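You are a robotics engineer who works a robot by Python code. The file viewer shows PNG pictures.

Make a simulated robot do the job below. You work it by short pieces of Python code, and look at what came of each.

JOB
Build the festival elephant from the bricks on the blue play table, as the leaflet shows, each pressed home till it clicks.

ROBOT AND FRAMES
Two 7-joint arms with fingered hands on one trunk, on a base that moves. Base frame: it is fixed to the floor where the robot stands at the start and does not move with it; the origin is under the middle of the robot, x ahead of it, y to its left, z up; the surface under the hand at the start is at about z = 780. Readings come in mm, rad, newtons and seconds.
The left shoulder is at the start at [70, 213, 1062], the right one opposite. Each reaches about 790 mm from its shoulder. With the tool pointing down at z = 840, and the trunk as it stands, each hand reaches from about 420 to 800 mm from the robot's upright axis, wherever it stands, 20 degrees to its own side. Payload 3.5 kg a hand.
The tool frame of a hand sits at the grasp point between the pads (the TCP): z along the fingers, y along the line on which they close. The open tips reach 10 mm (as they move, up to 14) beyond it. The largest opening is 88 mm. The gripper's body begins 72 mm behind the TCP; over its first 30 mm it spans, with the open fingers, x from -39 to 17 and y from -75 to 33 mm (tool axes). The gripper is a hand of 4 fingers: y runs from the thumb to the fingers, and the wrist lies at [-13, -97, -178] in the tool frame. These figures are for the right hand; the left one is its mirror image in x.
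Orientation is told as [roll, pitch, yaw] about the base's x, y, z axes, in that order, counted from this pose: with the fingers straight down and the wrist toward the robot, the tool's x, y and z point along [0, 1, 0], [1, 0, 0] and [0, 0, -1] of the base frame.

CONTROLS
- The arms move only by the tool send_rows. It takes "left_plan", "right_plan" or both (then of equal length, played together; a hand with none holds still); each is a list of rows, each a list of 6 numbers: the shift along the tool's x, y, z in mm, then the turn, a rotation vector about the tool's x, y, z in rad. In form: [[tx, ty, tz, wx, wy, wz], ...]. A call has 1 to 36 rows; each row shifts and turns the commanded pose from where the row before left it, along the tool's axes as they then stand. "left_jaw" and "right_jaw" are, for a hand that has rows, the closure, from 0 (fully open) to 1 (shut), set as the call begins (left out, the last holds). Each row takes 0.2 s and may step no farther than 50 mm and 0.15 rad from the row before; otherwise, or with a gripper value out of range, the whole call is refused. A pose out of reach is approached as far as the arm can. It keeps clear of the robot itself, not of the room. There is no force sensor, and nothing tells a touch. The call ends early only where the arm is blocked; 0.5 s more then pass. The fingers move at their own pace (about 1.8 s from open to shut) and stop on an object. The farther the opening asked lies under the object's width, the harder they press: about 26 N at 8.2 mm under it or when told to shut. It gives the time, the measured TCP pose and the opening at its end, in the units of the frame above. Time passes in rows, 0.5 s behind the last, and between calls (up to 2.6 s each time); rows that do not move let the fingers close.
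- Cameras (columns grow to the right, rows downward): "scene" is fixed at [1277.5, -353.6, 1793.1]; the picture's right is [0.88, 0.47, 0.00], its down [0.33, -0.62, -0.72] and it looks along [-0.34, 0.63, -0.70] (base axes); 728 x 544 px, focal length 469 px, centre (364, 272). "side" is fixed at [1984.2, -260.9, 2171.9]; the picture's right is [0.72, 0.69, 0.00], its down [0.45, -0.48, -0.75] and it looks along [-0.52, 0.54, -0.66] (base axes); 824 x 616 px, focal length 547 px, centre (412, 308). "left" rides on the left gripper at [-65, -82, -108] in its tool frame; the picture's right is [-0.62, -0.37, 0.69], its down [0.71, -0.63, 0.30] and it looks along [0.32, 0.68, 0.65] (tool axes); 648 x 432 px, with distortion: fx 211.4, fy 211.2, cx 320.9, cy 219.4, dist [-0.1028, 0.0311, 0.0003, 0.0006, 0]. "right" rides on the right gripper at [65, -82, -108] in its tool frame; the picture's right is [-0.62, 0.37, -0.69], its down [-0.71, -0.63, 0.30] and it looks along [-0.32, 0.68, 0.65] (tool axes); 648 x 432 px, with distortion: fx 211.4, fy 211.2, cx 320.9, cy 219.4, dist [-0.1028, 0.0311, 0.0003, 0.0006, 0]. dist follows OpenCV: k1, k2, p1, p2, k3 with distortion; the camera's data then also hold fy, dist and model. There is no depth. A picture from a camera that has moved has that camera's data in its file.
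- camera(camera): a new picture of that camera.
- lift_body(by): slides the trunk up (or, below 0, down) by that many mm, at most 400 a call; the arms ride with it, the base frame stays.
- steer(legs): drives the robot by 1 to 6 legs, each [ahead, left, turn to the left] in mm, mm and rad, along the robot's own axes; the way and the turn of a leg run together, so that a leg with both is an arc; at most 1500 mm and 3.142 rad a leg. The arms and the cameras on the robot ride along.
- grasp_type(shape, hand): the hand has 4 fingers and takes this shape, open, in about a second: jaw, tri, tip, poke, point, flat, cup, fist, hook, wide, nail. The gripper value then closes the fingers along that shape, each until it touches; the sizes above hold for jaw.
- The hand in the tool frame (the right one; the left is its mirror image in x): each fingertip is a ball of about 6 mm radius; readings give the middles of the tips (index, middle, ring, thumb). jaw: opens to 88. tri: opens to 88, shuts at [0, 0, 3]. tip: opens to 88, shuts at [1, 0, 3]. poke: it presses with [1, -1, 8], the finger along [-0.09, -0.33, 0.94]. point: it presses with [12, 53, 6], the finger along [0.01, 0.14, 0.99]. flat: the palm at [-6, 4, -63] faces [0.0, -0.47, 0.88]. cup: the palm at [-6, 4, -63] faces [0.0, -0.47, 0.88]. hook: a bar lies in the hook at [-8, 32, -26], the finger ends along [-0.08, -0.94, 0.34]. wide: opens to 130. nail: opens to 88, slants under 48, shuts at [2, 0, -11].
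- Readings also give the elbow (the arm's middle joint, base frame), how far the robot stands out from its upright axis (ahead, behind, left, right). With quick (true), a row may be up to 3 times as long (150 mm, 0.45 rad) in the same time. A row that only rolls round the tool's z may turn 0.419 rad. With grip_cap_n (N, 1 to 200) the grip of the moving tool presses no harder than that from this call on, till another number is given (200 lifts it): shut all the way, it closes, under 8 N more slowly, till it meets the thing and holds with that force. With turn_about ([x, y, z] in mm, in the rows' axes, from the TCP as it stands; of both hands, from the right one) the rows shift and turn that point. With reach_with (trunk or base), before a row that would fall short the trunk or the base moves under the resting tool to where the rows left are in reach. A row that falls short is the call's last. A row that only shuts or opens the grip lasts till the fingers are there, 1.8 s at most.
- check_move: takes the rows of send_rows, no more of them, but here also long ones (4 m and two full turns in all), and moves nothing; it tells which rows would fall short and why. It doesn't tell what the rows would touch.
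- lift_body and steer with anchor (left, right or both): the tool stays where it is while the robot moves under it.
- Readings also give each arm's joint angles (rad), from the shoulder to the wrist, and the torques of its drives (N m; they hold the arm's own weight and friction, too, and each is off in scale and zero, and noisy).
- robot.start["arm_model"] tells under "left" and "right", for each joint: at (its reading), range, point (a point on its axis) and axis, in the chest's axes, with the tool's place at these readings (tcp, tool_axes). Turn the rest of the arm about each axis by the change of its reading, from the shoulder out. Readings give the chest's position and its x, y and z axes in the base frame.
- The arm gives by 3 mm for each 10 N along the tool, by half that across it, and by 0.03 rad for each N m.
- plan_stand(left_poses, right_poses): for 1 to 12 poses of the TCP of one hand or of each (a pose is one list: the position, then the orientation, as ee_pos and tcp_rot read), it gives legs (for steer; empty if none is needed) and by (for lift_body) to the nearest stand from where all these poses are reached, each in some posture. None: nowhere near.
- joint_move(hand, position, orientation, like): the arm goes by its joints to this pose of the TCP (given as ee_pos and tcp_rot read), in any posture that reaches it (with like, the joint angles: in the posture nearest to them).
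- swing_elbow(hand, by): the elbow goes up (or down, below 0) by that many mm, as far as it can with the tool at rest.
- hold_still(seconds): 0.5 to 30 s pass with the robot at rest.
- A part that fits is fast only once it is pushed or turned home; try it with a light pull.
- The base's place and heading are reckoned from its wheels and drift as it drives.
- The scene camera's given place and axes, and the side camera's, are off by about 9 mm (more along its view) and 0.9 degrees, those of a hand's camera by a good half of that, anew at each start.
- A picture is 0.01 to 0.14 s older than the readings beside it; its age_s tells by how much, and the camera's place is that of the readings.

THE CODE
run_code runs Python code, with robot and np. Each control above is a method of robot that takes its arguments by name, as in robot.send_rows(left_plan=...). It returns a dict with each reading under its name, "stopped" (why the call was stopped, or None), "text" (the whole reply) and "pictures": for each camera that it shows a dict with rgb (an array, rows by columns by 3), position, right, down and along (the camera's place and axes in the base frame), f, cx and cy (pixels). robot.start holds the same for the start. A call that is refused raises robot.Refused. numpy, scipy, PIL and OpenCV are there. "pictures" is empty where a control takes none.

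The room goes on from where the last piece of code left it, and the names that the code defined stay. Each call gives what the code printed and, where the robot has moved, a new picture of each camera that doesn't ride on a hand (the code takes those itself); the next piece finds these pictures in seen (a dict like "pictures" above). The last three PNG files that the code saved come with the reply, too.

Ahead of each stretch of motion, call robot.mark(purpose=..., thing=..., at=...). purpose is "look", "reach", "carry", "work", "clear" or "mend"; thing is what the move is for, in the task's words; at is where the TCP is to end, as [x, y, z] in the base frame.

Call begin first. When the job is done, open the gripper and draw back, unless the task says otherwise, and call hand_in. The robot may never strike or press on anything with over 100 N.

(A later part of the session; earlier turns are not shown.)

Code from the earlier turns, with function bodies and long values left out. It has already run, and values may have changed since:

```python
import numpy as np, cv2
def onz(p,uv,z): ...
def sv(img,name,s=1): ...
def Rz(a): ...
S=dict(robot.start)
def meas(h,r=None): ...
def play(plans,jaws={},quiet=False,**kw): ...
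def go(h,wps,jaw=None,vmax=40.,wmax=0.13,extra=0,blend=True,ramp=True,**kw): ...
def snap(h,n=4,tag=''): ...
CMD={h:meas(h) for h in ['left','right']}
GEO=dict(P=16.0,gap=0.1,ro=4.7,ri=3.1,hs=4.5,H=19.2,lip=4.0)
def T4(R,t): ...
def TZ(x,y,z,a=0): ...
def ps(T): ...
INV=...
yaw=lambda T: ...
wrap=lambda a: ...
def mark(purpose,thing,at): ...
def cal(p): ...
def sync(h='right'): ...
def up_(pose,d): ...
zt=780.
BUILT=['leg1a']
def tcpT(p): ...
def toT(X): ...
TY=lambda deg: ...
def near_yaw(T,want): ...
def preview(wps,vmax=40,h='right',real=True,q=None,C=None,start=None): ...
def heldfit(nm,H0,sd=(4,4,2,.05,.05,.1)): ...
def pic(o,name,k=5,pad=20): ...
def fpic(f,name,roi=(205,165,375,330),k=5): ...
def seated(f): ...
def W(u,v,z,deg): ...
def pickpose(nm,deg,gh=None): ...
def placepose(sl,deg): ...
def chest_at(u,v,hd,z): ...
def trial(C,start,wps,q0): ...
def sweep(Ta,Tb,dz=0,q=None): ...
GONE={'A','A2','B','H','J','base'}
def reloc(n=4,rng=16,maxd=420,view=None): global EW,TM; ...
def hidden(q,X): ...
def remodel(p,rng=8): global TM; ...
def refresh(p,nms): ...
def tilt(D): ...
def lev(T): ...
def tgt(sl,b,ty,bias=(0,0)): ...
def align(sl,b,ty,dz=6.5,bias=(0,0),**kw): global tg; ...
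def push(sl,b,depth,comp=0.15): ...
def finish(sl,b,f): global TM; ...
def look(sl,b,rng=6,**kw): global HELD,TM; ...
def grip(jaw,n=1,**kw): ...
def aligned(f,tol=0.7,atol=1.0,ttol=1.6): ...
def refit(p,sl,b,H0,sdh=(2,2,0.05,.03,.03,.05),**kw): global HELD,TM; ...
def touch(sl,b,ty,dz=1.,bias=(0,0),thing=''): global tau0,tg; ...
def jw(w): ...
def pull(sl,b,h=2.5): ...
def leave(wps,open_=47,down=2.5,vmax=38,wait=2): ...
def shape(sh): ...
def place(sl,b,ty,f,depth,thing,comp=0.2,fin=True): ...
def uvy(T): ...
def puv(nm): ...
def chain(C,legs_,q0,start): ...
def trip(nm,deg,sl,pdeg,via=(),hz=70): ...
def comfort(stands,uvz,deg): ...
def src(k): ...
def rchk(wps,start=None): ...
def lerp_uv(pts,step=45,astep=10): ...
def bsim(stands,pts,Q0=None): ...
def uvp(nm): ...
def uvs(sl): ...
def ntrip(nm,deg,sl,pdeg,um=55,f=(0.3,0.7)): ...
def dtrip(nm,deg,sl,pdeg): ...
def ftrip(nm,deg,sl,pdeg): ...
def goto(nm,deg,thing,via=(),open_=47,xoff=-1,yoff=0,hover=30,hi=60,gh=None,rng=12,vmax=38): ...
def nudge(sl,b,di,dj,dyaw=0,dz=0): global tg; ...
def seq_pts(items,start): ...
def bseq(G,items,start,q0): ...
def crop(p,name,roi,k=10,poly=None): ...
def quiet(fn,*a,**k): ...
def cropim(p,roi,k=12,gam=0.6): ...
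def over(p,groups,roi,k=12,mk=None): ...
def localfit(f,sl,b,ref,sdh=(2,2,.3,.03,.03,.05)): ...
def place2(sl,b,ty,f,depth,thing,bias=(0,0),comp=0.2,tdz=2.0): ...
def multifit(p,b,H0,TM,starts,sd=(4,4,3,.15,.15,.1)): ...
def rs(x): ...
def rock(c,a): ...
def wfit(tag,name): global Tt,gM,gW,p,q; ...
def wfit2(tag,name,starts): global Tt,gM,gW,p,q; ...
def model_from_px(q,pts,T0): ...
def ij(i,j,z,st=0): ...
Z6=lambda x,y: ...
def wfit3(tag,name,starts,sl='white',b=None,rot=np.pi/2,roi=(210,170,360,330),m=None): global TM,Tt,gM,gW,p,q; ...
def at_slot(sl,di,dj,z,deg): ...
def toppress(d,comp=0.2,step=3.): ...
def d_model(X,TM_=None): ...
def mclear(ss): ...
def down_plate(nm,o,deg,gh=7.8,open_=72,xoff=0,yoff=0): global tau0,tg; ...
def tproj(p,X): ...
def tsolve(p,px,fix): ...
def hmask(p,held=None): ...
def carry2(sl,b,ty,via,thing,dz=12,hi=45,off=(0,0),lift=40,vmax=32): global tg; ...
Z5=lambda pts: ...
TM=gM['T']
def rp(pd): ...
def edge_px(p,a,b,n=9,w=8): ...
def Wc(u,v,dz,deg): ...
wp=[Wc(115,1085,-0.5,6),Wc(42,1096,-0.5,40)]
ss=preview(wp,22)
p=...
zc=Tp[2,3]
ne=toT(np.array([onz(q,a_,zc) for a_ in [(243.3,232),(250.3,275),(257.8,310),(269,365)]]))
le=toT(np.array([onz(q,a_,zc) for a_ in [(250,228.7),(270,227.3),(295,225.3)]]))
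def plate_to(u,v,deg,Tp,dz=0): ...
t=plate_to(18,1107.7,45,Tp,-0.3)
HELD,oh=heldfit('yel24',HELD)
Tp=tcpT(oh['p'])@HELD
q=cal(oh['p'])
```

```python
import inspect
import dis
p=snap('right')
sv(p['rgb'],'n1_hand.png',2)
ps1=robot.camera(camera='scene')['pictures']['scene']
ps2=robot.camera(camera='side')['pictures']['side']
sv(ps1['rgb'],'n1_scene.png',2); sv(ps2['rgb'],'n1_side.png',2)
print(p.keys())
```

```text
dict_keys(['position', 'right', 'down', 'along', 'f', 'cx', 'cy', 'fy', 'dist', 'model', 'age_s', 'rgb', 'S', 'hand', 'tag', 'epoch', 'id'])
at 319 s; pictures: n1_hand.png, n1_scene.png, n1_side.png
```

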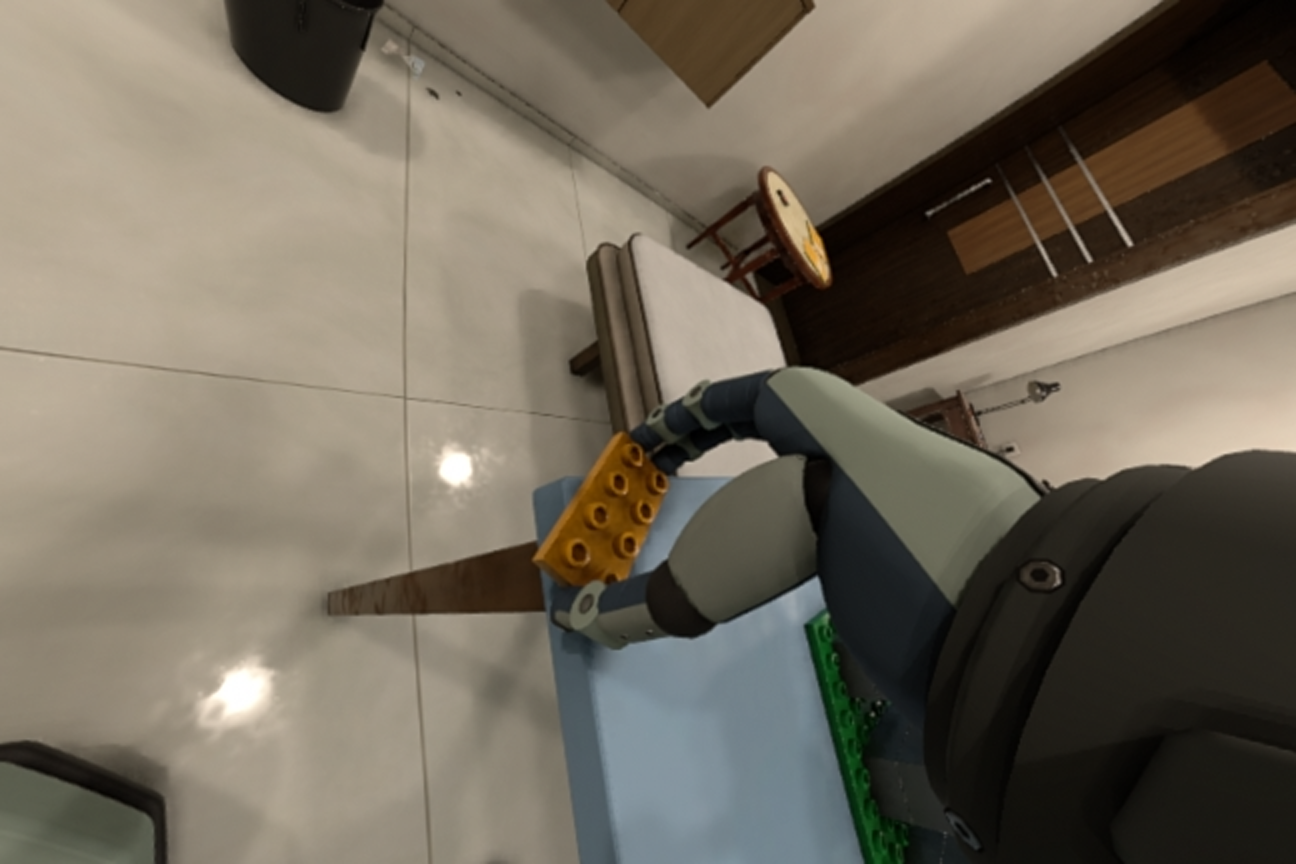

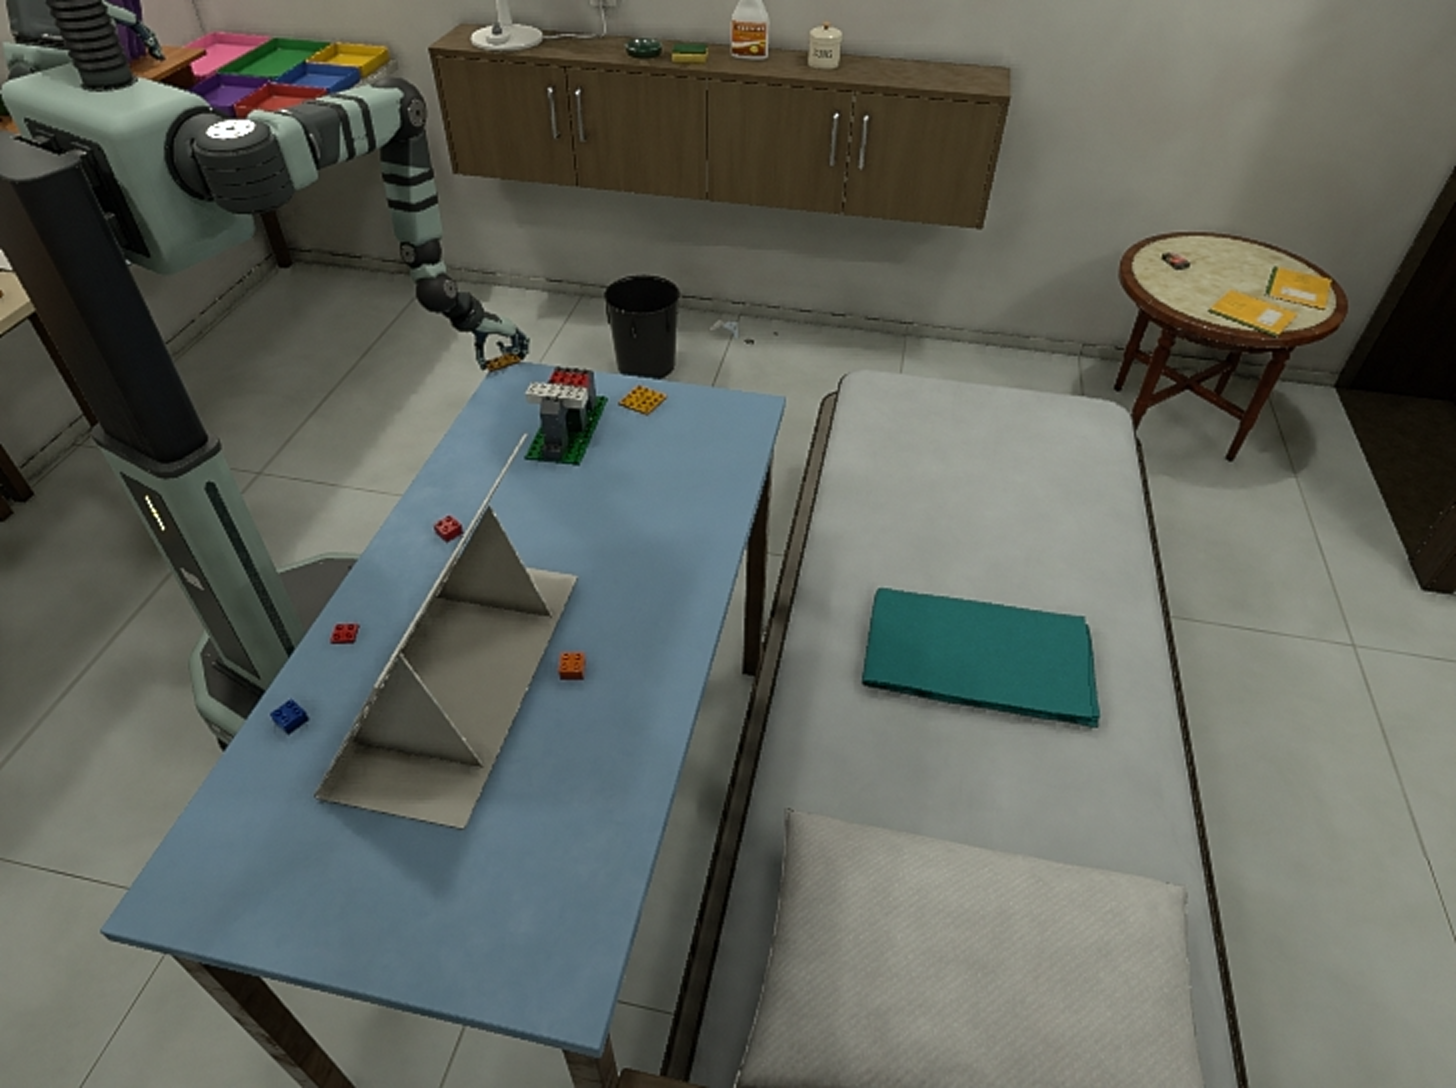

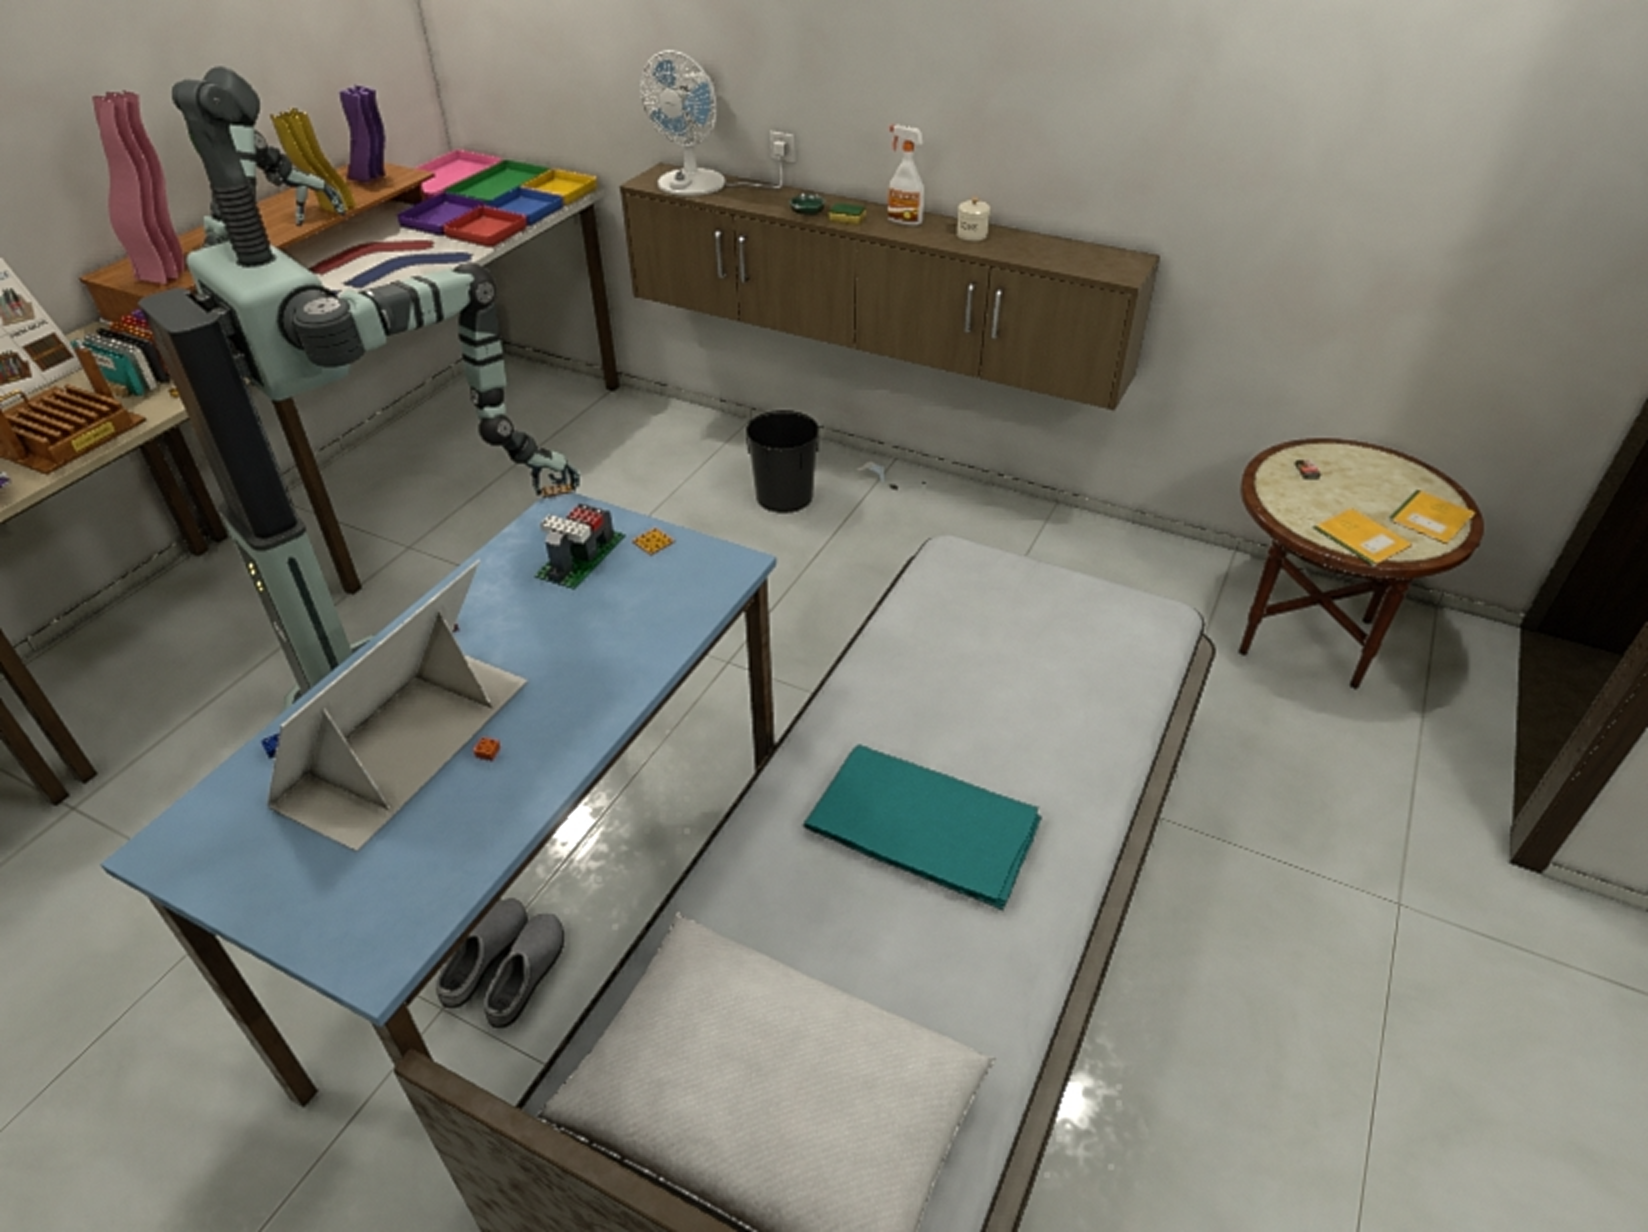

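```python
print(S['text'])
print(S['right_fingertips'], S['right_width'])
pM,RM=meas('right')
print(pM, toT(pM), zt, CMD['right'][0])
ft=np.array(S['right_fingertips']).reshape(-1,3)
for t_ in ft:
    X=pM+RM@t_
    print(t_, toT(X), X[2]-zt)
im=cropim(p,(255,200,355,330),k=9)
sv(im,'n2_crop.png')
print(GEO)
```

```text
t: 0.0
left_ee_pos: [347.8, 465.9, 1002.5]
left_tcp_rot: [-0.003, 0.001, 0.0]
left_width: 87.6
left_shape: jaw
left_fingertips: [[-4.9, 49.5, 2.3], [9.0, 50.0, 2.8], [22.8, 50.0, 0.1], [-0.7, -49.7, 1.4]]
left_joint angles: [2.777, 0.094, -1.335, 2.061, -1.049, -0.358, -0.614]
left_joint torques: [6.09, -6.56, -1.92, -4.44, -0.42, 0.37, 0.07]
left_elbow: [179.8, 270.3, 1331.6]
right_ee_pos: [424.9, 85.8, 1099.4]
right_tcp_rot: [-0.001, 0.0, -0.002]
right_width: 87.5
right_shape: jaw
right_fingertips: [[4.9, 49.3, 2.2], [-9.4, 49.7, 2.9], [-22.8, 49.2, 0.4], [-0.6, -50.7, 1.7]]
right_joint angles: [2.615, -0.119, 1.41, 1.47, 1.403, -0.412, 0.021]
right_joint torques: [12.6, 4.11, 1.55, -4.05, 0.08, 0.28, 0.07]
right_elbow: [217.5, -147.8, 1312.6]
trunk travel left (down, up): [-625.0, 215.0]
robot x, y, heading: [-1.0, 0.6, -0.001]
stands out: [489.0, 265.0, 530.0, 270.0]
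chest position: [2.2, 1.3, 1061.6]
chest axes: [[1.0, 0.0, -0.0021], [0.0, 1.0, -0.0017], [0.0021, 0.0017, 1.0]]
[[7.1, 36.1, 3.7], [-7.3, 36.1, 3.3], [-21.3, -5.1, -47.2], [0.9, -38.0, 2.0]] 59.4
[159.6 769.1 789.3] [  16.03874077 1106.06908865  789.3       ] 780.0 [158.72822549 768.47734481 788.72801092]
[ 7.1 36.1  3.7] [  36.36274225 1136.74019251  785.62190926] 5.621909260543589
[-7.3 36.1  3.3] [  46.6071837  1126.62151915  786.05070823] 6.05070822694438
[-21.3  -5.1 -47.2] [  27.50911013 1087.50567374  836.53738195] 56.5373819512306
[  0.9 -38.    2. ] [ -11.30011182 1079.66385477  787.26020501] 7.260205008429921
{'P': 15.8, 'gap': 0.25, 'ro': 4.6, 'ri': 2.95, 'hs': 4.15, 'H': 18.96, 'lip': 6.3, 'hb': 6.3}
at 319 s; pictures: n2_crop.png
```

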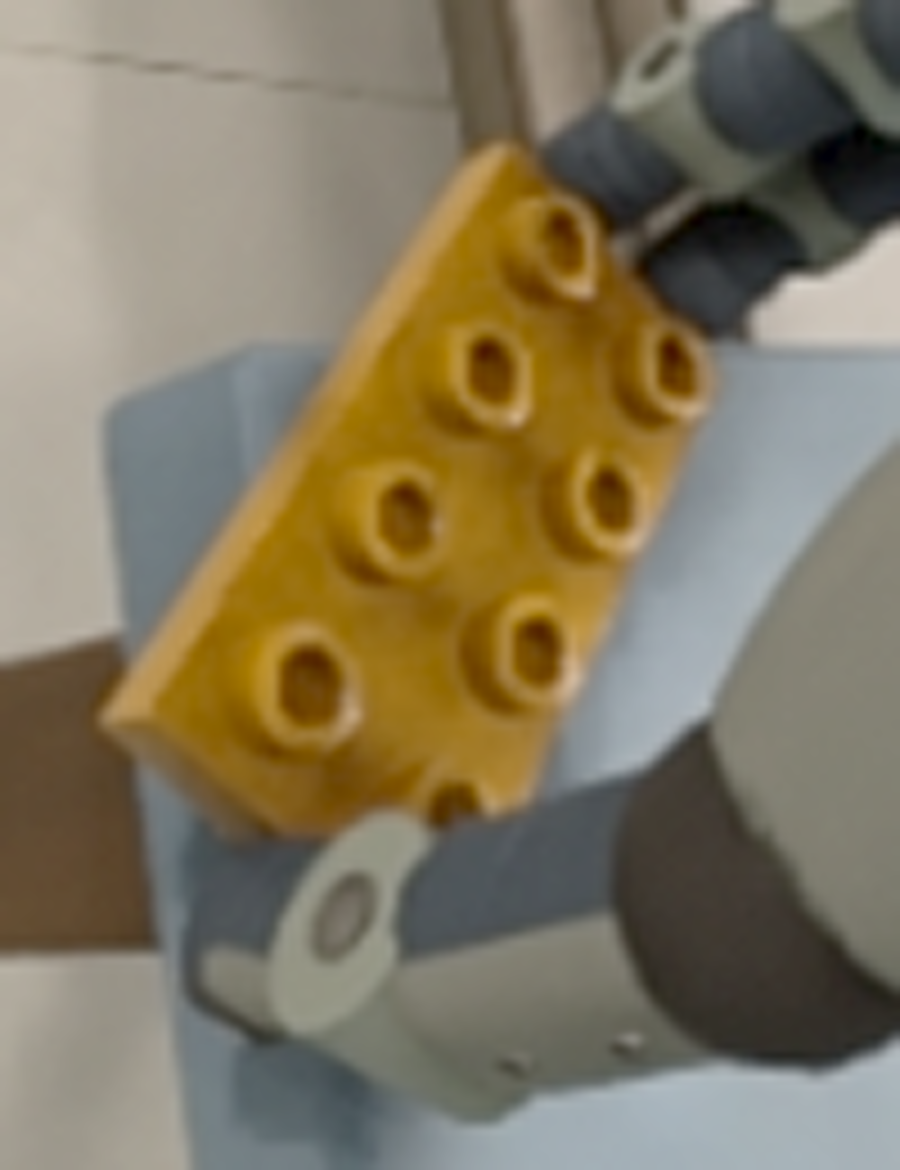

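```python
sync()
p0_,R0_=CMD['right']
a1=(p0_+R0_@np.array([2.2,0,0]),R0_)
a2=(a1[0]+np.array([0,0,-2.9]),R0_)
mark('reach','yellow 2x4 plate',a2[0])
tau0=np.array(S['right_joint torques'])
play({'right':[a1,a1]})
play({'right':[a1,a1,a2,a2]},{'right':jw(68)})
def tips():
    pM,RM=meas('right')
    ft=np.array(S['right_fingertips']).reshape(-1,3)
    for t_ in ft:
        X=pM+RM@t_
        print(t_, np.round(toT(X)[:2],1), round(X[2]-zt,1))
    print('tcp',np.round(toT(pM),1),'w',S['right_width'])
tips()
p=snap('right')
sv(cropim(p,(255,200,355,330),k=8),'n3_crop.png')
```

```text
right t 319.3 pos [157.3 770.4 789.9] rpy [-1.000e-03 -1.000e-03  1.125e+00] err [-0.3  0.4  0.6] [ 0.     0.001 -0.002] w 59.6 stop None
right t 321.2 pos [157.7 770.3 785.2] rpy [-1.000e-03 -1.000e-03  1.125e+00] err [ 0.1  0.3 -1.2] [ 0.     0.001 -0.002] w 70.4 stop None
[ 7.1 40.4  3.5] [  38.  1141.5] 1.7
[-7.1 40.4  3.6] [  48.1 1131.5] 1.6
[-20.5  -5.3 -47.2] [  25.4 1089.6] 52.4
[  0.3 -41.1   3. ] [ -14.5 1078.9] 2.2
tcp [  14.6 1107.8  785.2] w 70.4
at 321 s; pictures: scene, side, n3_crop.png
```

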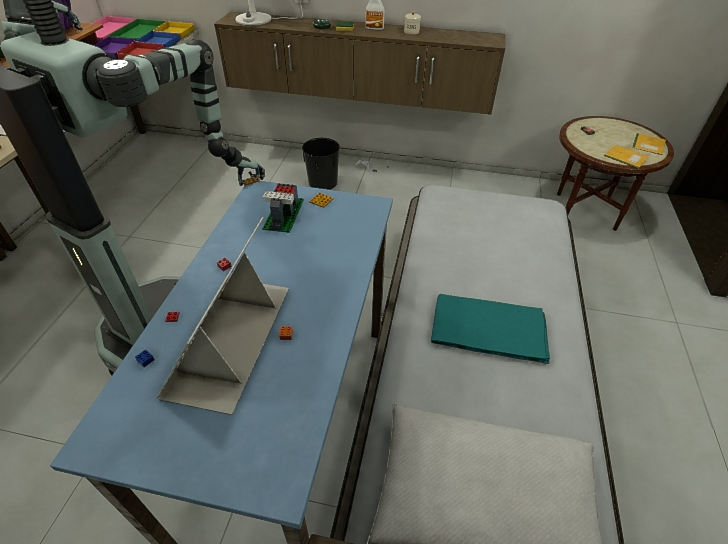

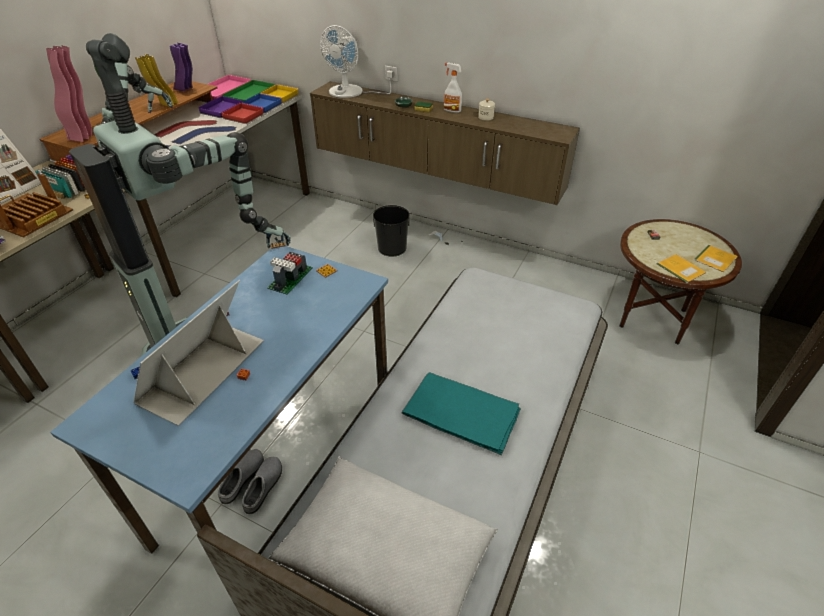

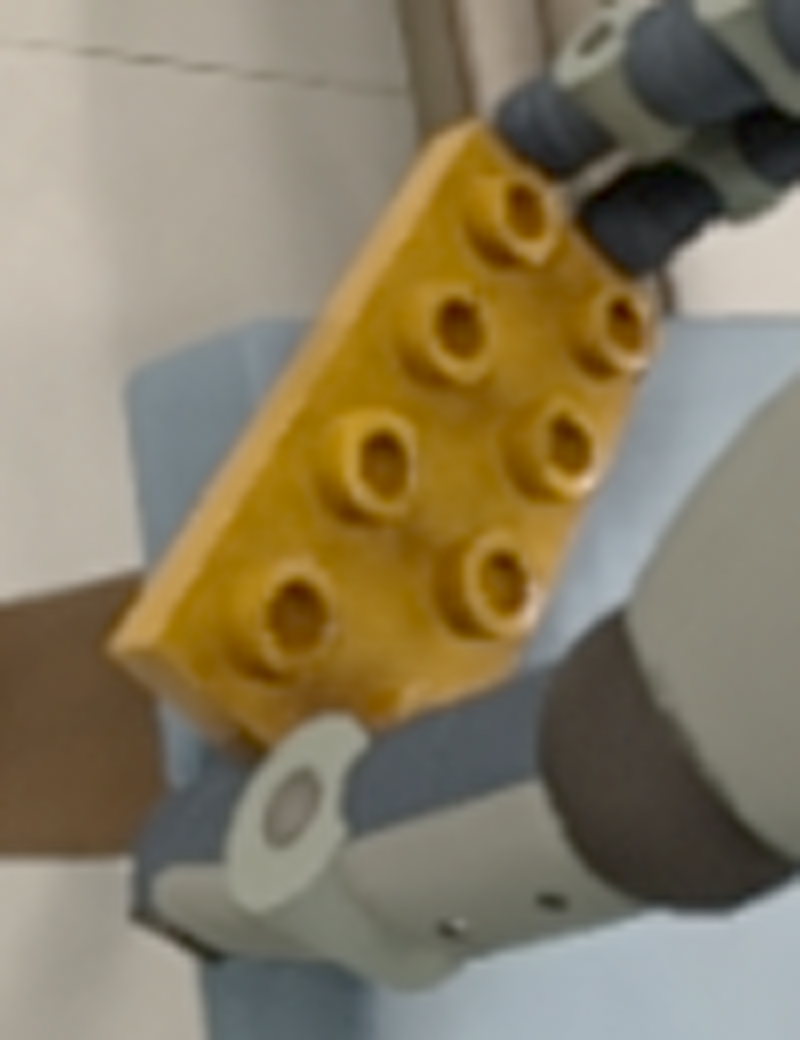

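```python
a3=up_(CMD['right'],1.0)
play({'right':[a3]},{'right':1.0})
tips()
oh=heldfit('yel24',T4(HELD[:3,:3],[-0.5,0.5,6.3]) if False else HELD@TZ(0,0,3,0))
pic(oh,'n4_held.png',k=6)
print(HELD)
```

```text
right t 321.9 pos [157.3 770.3 787.4] rpy [-1.000e-03 -1.000e-03  1.125e+00] err [-0.3  0.3  0. ] [ 0.     0.001 -0.002] w 62.4 stop None
[ 6.8 35.3  3. ] [  34.3 1137.8] 4.4
[-6.8 35.4  3.1] [  44.  1128.3] 4.3
[-20.5  -5.3 -47.2] [  25.  1089.8] 54.6
[ -0.4 -39.3   3.3] [ -13.1 1079.8] 4.1
tcp [  14.3 1108.   787.4] w 62.4
held (-1.00 -0.10 6.31) yaw 90.17 pitch 0.08 roll -179.83 rms 7.9 [0.21 0.13 0.23]
Traceback (most recent call last):
  File "code179", line 5, in <module>
    pic(oh,'n4_held.png',k=6)
    ~~~^^^^^^^^^^^^^^^^^^^^^^
TypeError: tuple indices must be integers or slices, not str
at 322 s; pictures: scene, side
```

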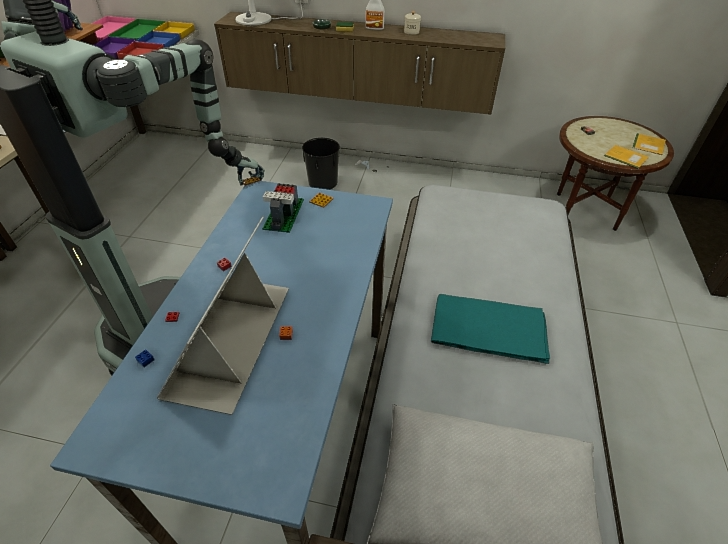

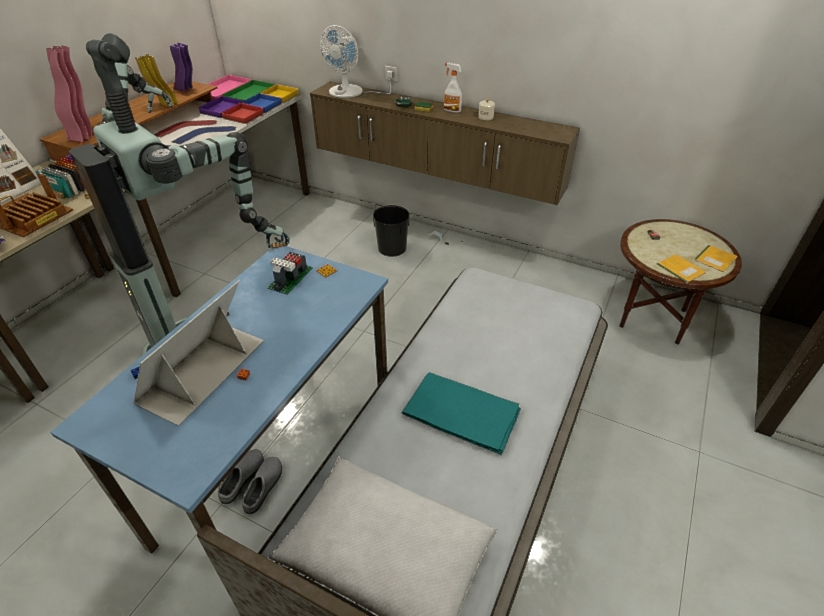

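```python
print([type(x) for x in oh])
sync(); tips()
HELD,oh=heldfit('yel24',oh[0])
pic(oh,'n4_held.png',k=6)
```

```text
[<class 'numpy.ndarray'>, <class 'dict'>]
[ 6.8 35.3  3. ] [  34.3 1137.8] 4.4
[-6.8 35.4  3.1] [  44.  1128.3] 4.3
[-20.5  -5.3 -47.2] [  25.  1089.8] 54.6
[ -0.4 -39.3   3.3] [ -13.1 1079.8] 4.1
tcp [  14.3 1108.   787.4] w 62.4
held (-1.02 -0.08 6.33) yaw 90.17 pitch 0.09 roll -179.84 rms 7.8 [0.21 0.13 0.23]
at 322 s; pictures: n4_held.png
```

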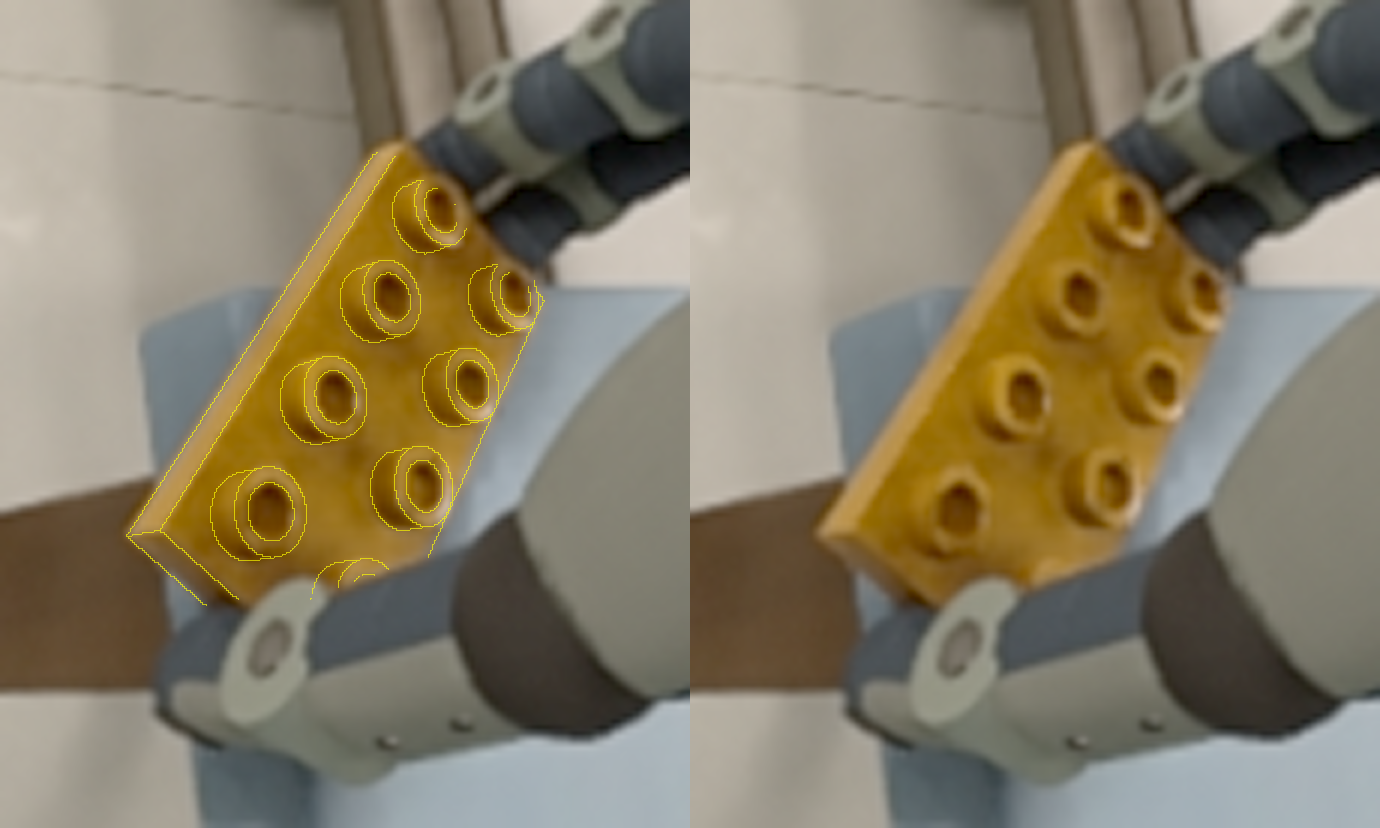

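```python
w1=up_(CMD['right'],9); w2=W(50,1075,815,38)
mark('carry','yellow 2x4 plate',w2[0])
go('right',[w1,w2],vmax=16)
tips()
HELD,oh=heldfit('yel24',HELD)
pic(oh,'n5_held.png',k=6)
print(ps(TM), toT(TM[:3,3]))
```

```text
right t 323.5 pos [201.8 751.5 814.5] rpy [ 0.002 -0.002  0.999] err [-0.1  0.6 -0.5] [0.003 0.001 0.   ] w 61.1 stop None
[ 8.1 33.9  3. ] [  71.8 1102.8] 31.6
[-7.2 34.1  3.3] [  81.4 1090.9] 31.3
[-20.4  -4.8 -53. ] [  58.9 1056.4] 87.4
[ -0.4 -39.3   3.3] [  19.4 1051. ] 31.1
tcp [  50.1 1075.6  814.5] w 61.1
held (-0.99 -0.92 5.96) yaw 89.19 pitch 0.20 roll -178.49 rms 6.7 [0.25 0.1  0.25]
(389.40 673.97 780.00) yaw -68.20 pitch 0.00 roll 0.00 [201.7249518  940.60122366 780.        ]
at 324 s; pictures: scene, side, n5_held.png
```

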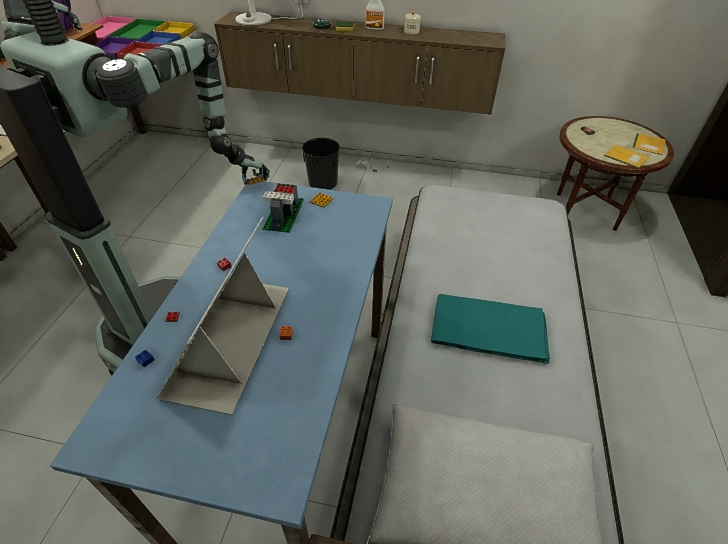

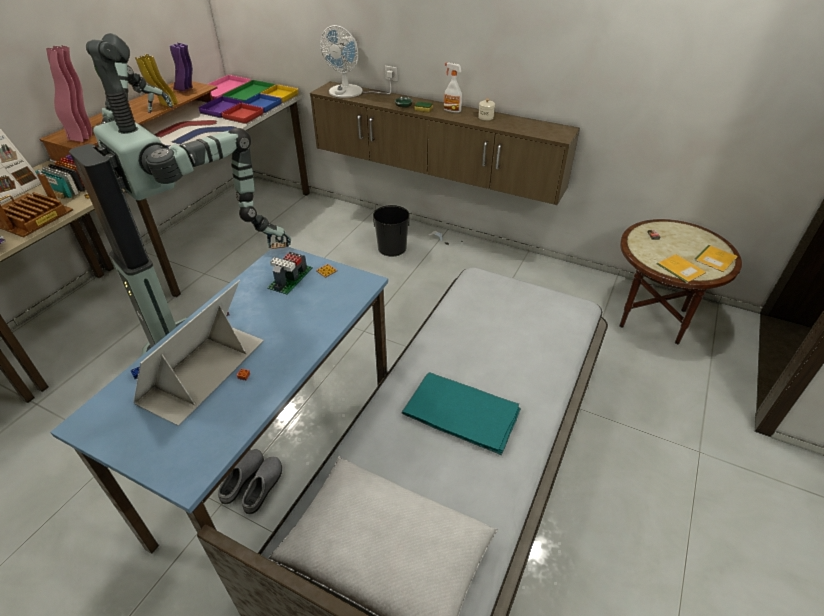

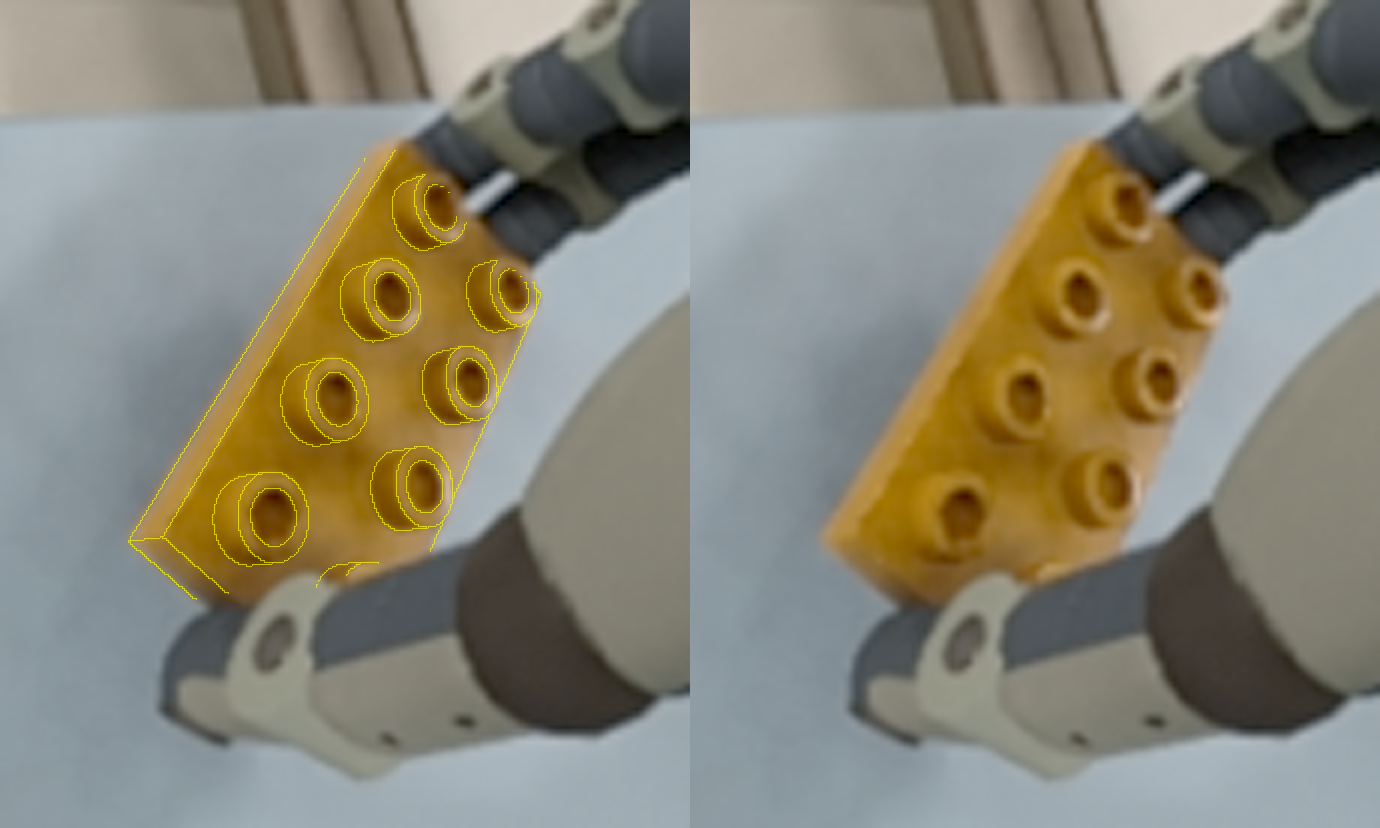

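```python
GONE.add('yel24')
bH=INV['yel24'][0]
print(BUILT)
f=carry2('yel24',bH,TY(2),[W(115,1020,900,20)],'yellow 2x4 plate',dz=12,hi=40,lift=12,vmax=30)
fpic(f,'n6_over.png',roi=(205,165,375,330),k=4)
```

```text
['leg1a', 'leg2a', 'trunk0', 'trunk1', 'leg1b', 'leg2b', 'bodyN', 'bodyF', 'trunk2', 'red24', 'rump', 'head', 'brow', 'white']
rows 10 e 0 leaf 323 self 56 q [ 1.93  0.32 -0.31  1.99  0.33  0.5   0.92] q4max 2.19 worst leaf (323, 6) lowest arm z 984
every row is in reach
right t 326.0 pos [379.3 704.9 879.3] rpy [-0.021 -0.002  0.367] err [ 1.2  0.2 -0.8] [ 0.002 -0.004  0.001] w 59.1 stop None
[1.927, 0.33, -0.307, 1.988, 0.333, 0.503, 0.915] 59.1
model (391.68 672.68 780.95) yaw -68.06 pitch 0.07 roll -0.15 [0.03 0.02 0.02] rms 5.3 last 0.01
held (-0.93 -0.97 5.68) yaw 90.20 pitch -0.69 roll -178.79 [0.16 0.05 0.15]
brick vs slot: di -1.99 dj -0.66 dz 10.50 yaw -1.13 tilt i -0.42 j -0.05
at 326 s; pictures: scene, side, n6_over.png
```

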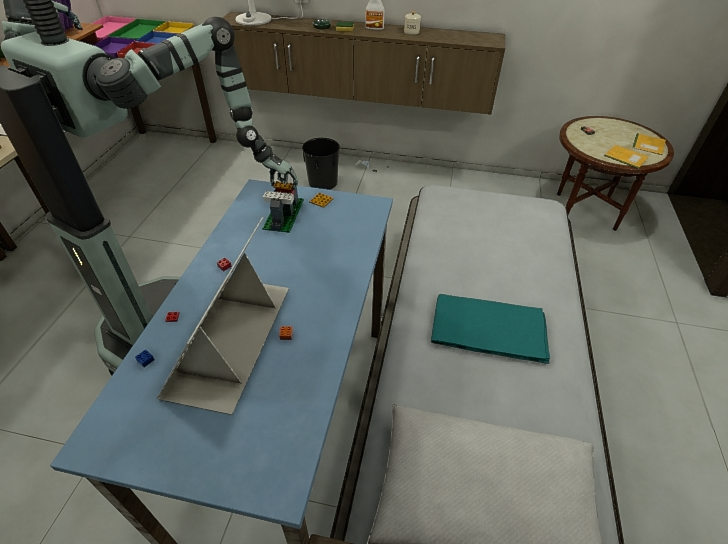

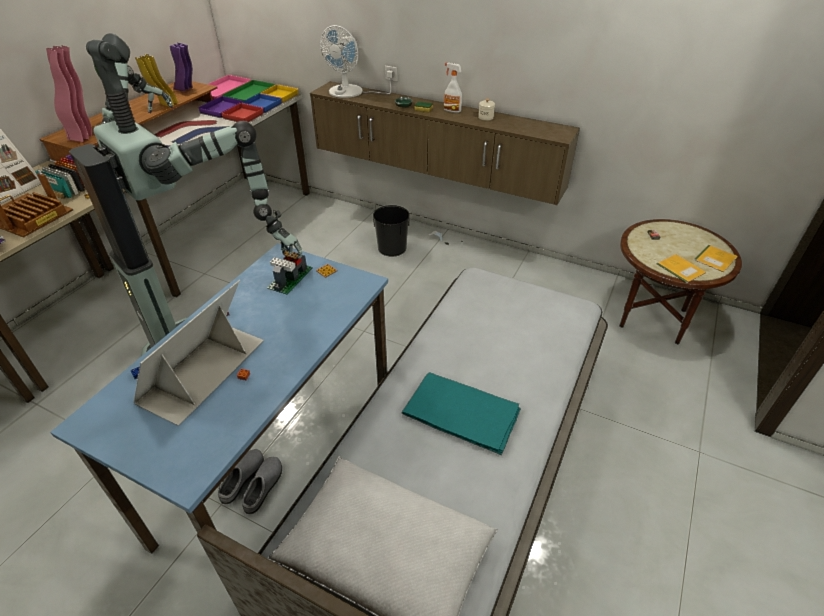

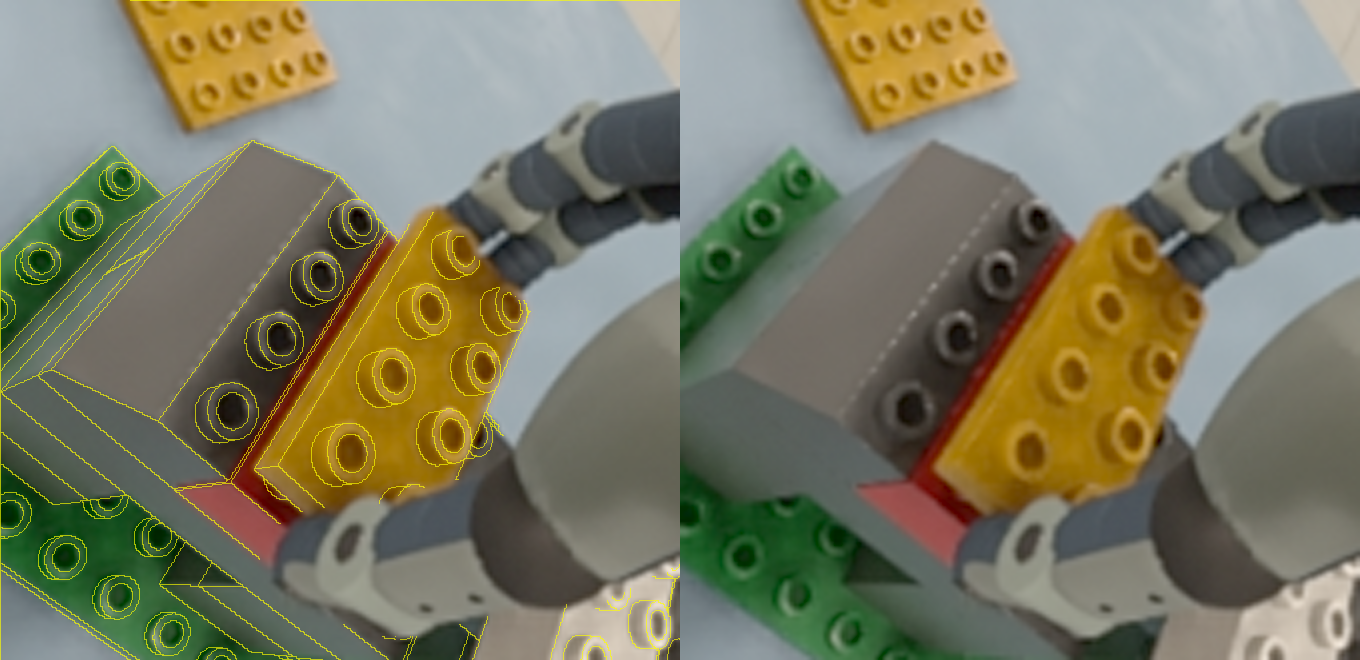

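```python
f=align('yel24',bH,TY(2),dz=6.5,sdh=(1,1,0.3,0.02,0.02,0.03))
print(f['D'][:3,3])
tips()
fpic(f,'n7_align.png',roi=(235,190,365,320),k=5)
```

```text
right t 326.8 pos [379.7 701.8 876. ] rpy [-0.02  -0.002  0.382] err [-0.9 -1.5  0.7] [-0.006  0.003 -0.005] w 59.1 stop None
model (391.06 672.08 781.81) yaw -68.13 pitch 0.21 roll -0.16 [0.02 0.02 0.02] rms 5.3 last 0.01
held (-0.90 -1.02 5.62) yaw 90.26 pitch -0.78 roll -179.00 [0.15 0.05 0.14]
brick vs slot: di 0.47 dj -0.72 dz 6.33 yaw -0.26 tilt i -0.50 j -0.35
[ 0.47228534 -0.71914612  6.32971744]
[ 8.1 33.3  2.9] [234.6 979.7] 93.0
[-7.2 34.1  3.3] [236.1 964.4] 92.9
[-21.   -4.1 -54. ] [198.4 950. ] 150.4
[ -0.4 -39.3   3.3] [162.5 967.8] 92.6
tcp [201.7 970.1 876. ] w 59.1
at 327 s; pictures: scene, side, n7_align.png
```

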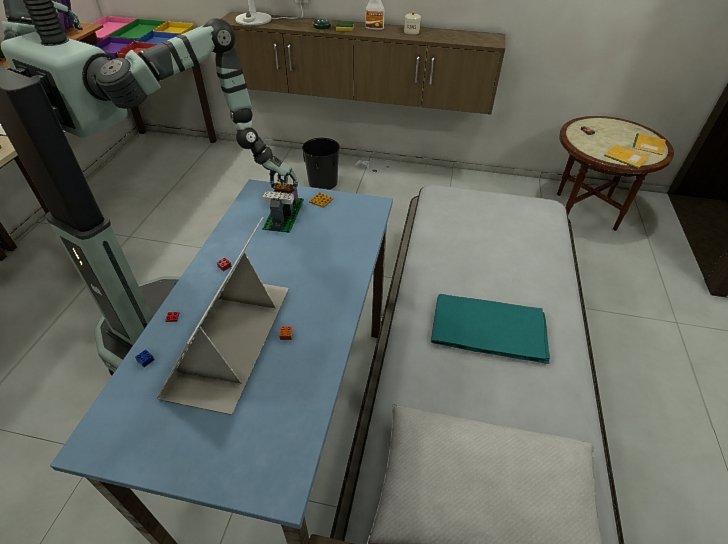

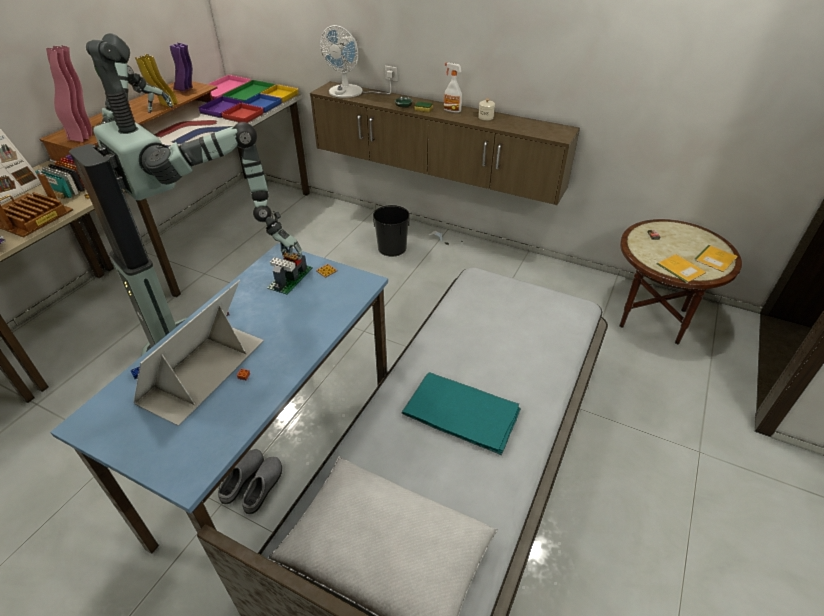

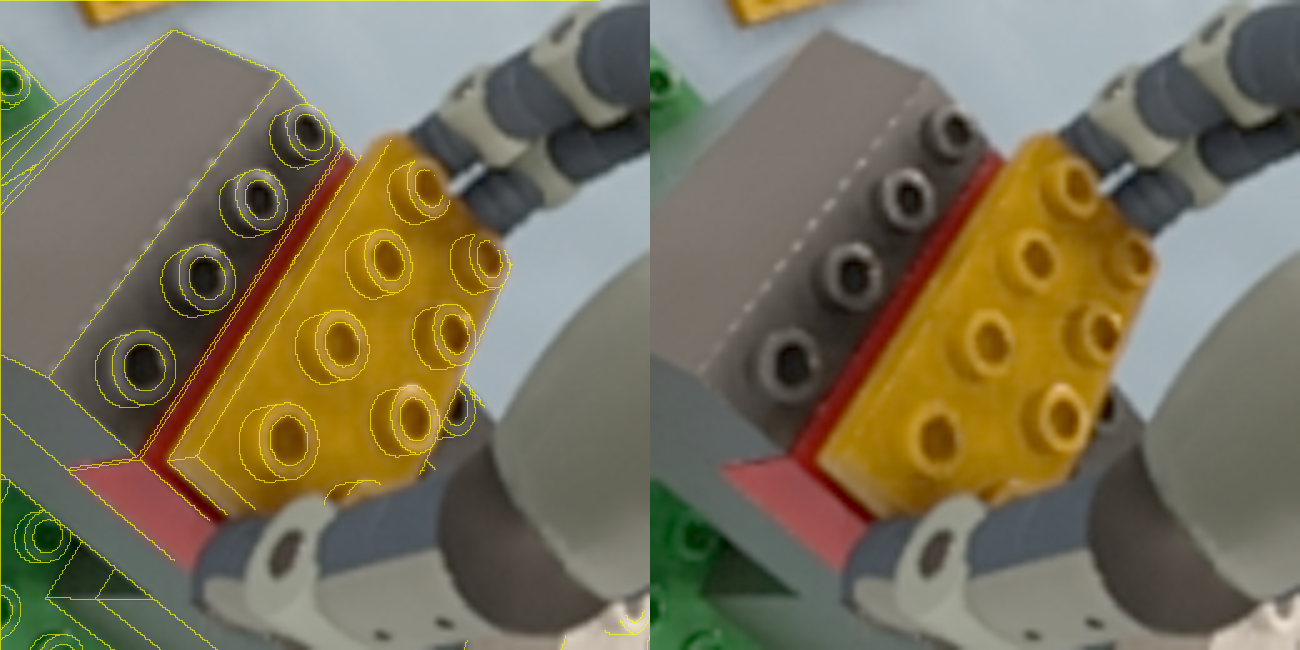

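```python
f=touch('yel24',bH,TY(2),dz=2.0,thing='yellow 2x4 plate')
tips()
fpic(f,'n8_touch.png',roi=(235,190,365,320),k=5)
```

```text
right t 327.7 pos [380.9 704.7 871.4] rpy [-0.005 -0.008  0.39 ] err [ 0.7  2.2 -0.3] [0.005 0.002 0.004] w 58.9 stop None
force in tool [-1.  -1.7 -5.1]
model (391.62 673.84 781.00) yaw -68.05 pitch 0.10 roll -0.14 [0.02 0.02 0.02] rms 5.4 last 0.01
held (-1.51 -0.96 5.35) yaw 90.27 pitch -0.41 roll -179.70 [0.08 0.04 0.07]
brick vs slot: di 0.36 dj 0.48 dz 2.86 yaw 0.12 tilt i 0.18 j -0.08
[ 7.1 33.   3.6] [236.4 981.3] 88.0
[-7.6 32.7  3.2] [236.9 966.6] 88.5
[-21.   -4.1 -54. ] [200.4 951.5] 145.5
[  0.1 -39.4   2. ] [164.5 970.4] 89.1
tcp [203.8 972.4 871.4] w 58.9
at 328 s; pictures: scene, side, n8_touch.png
```

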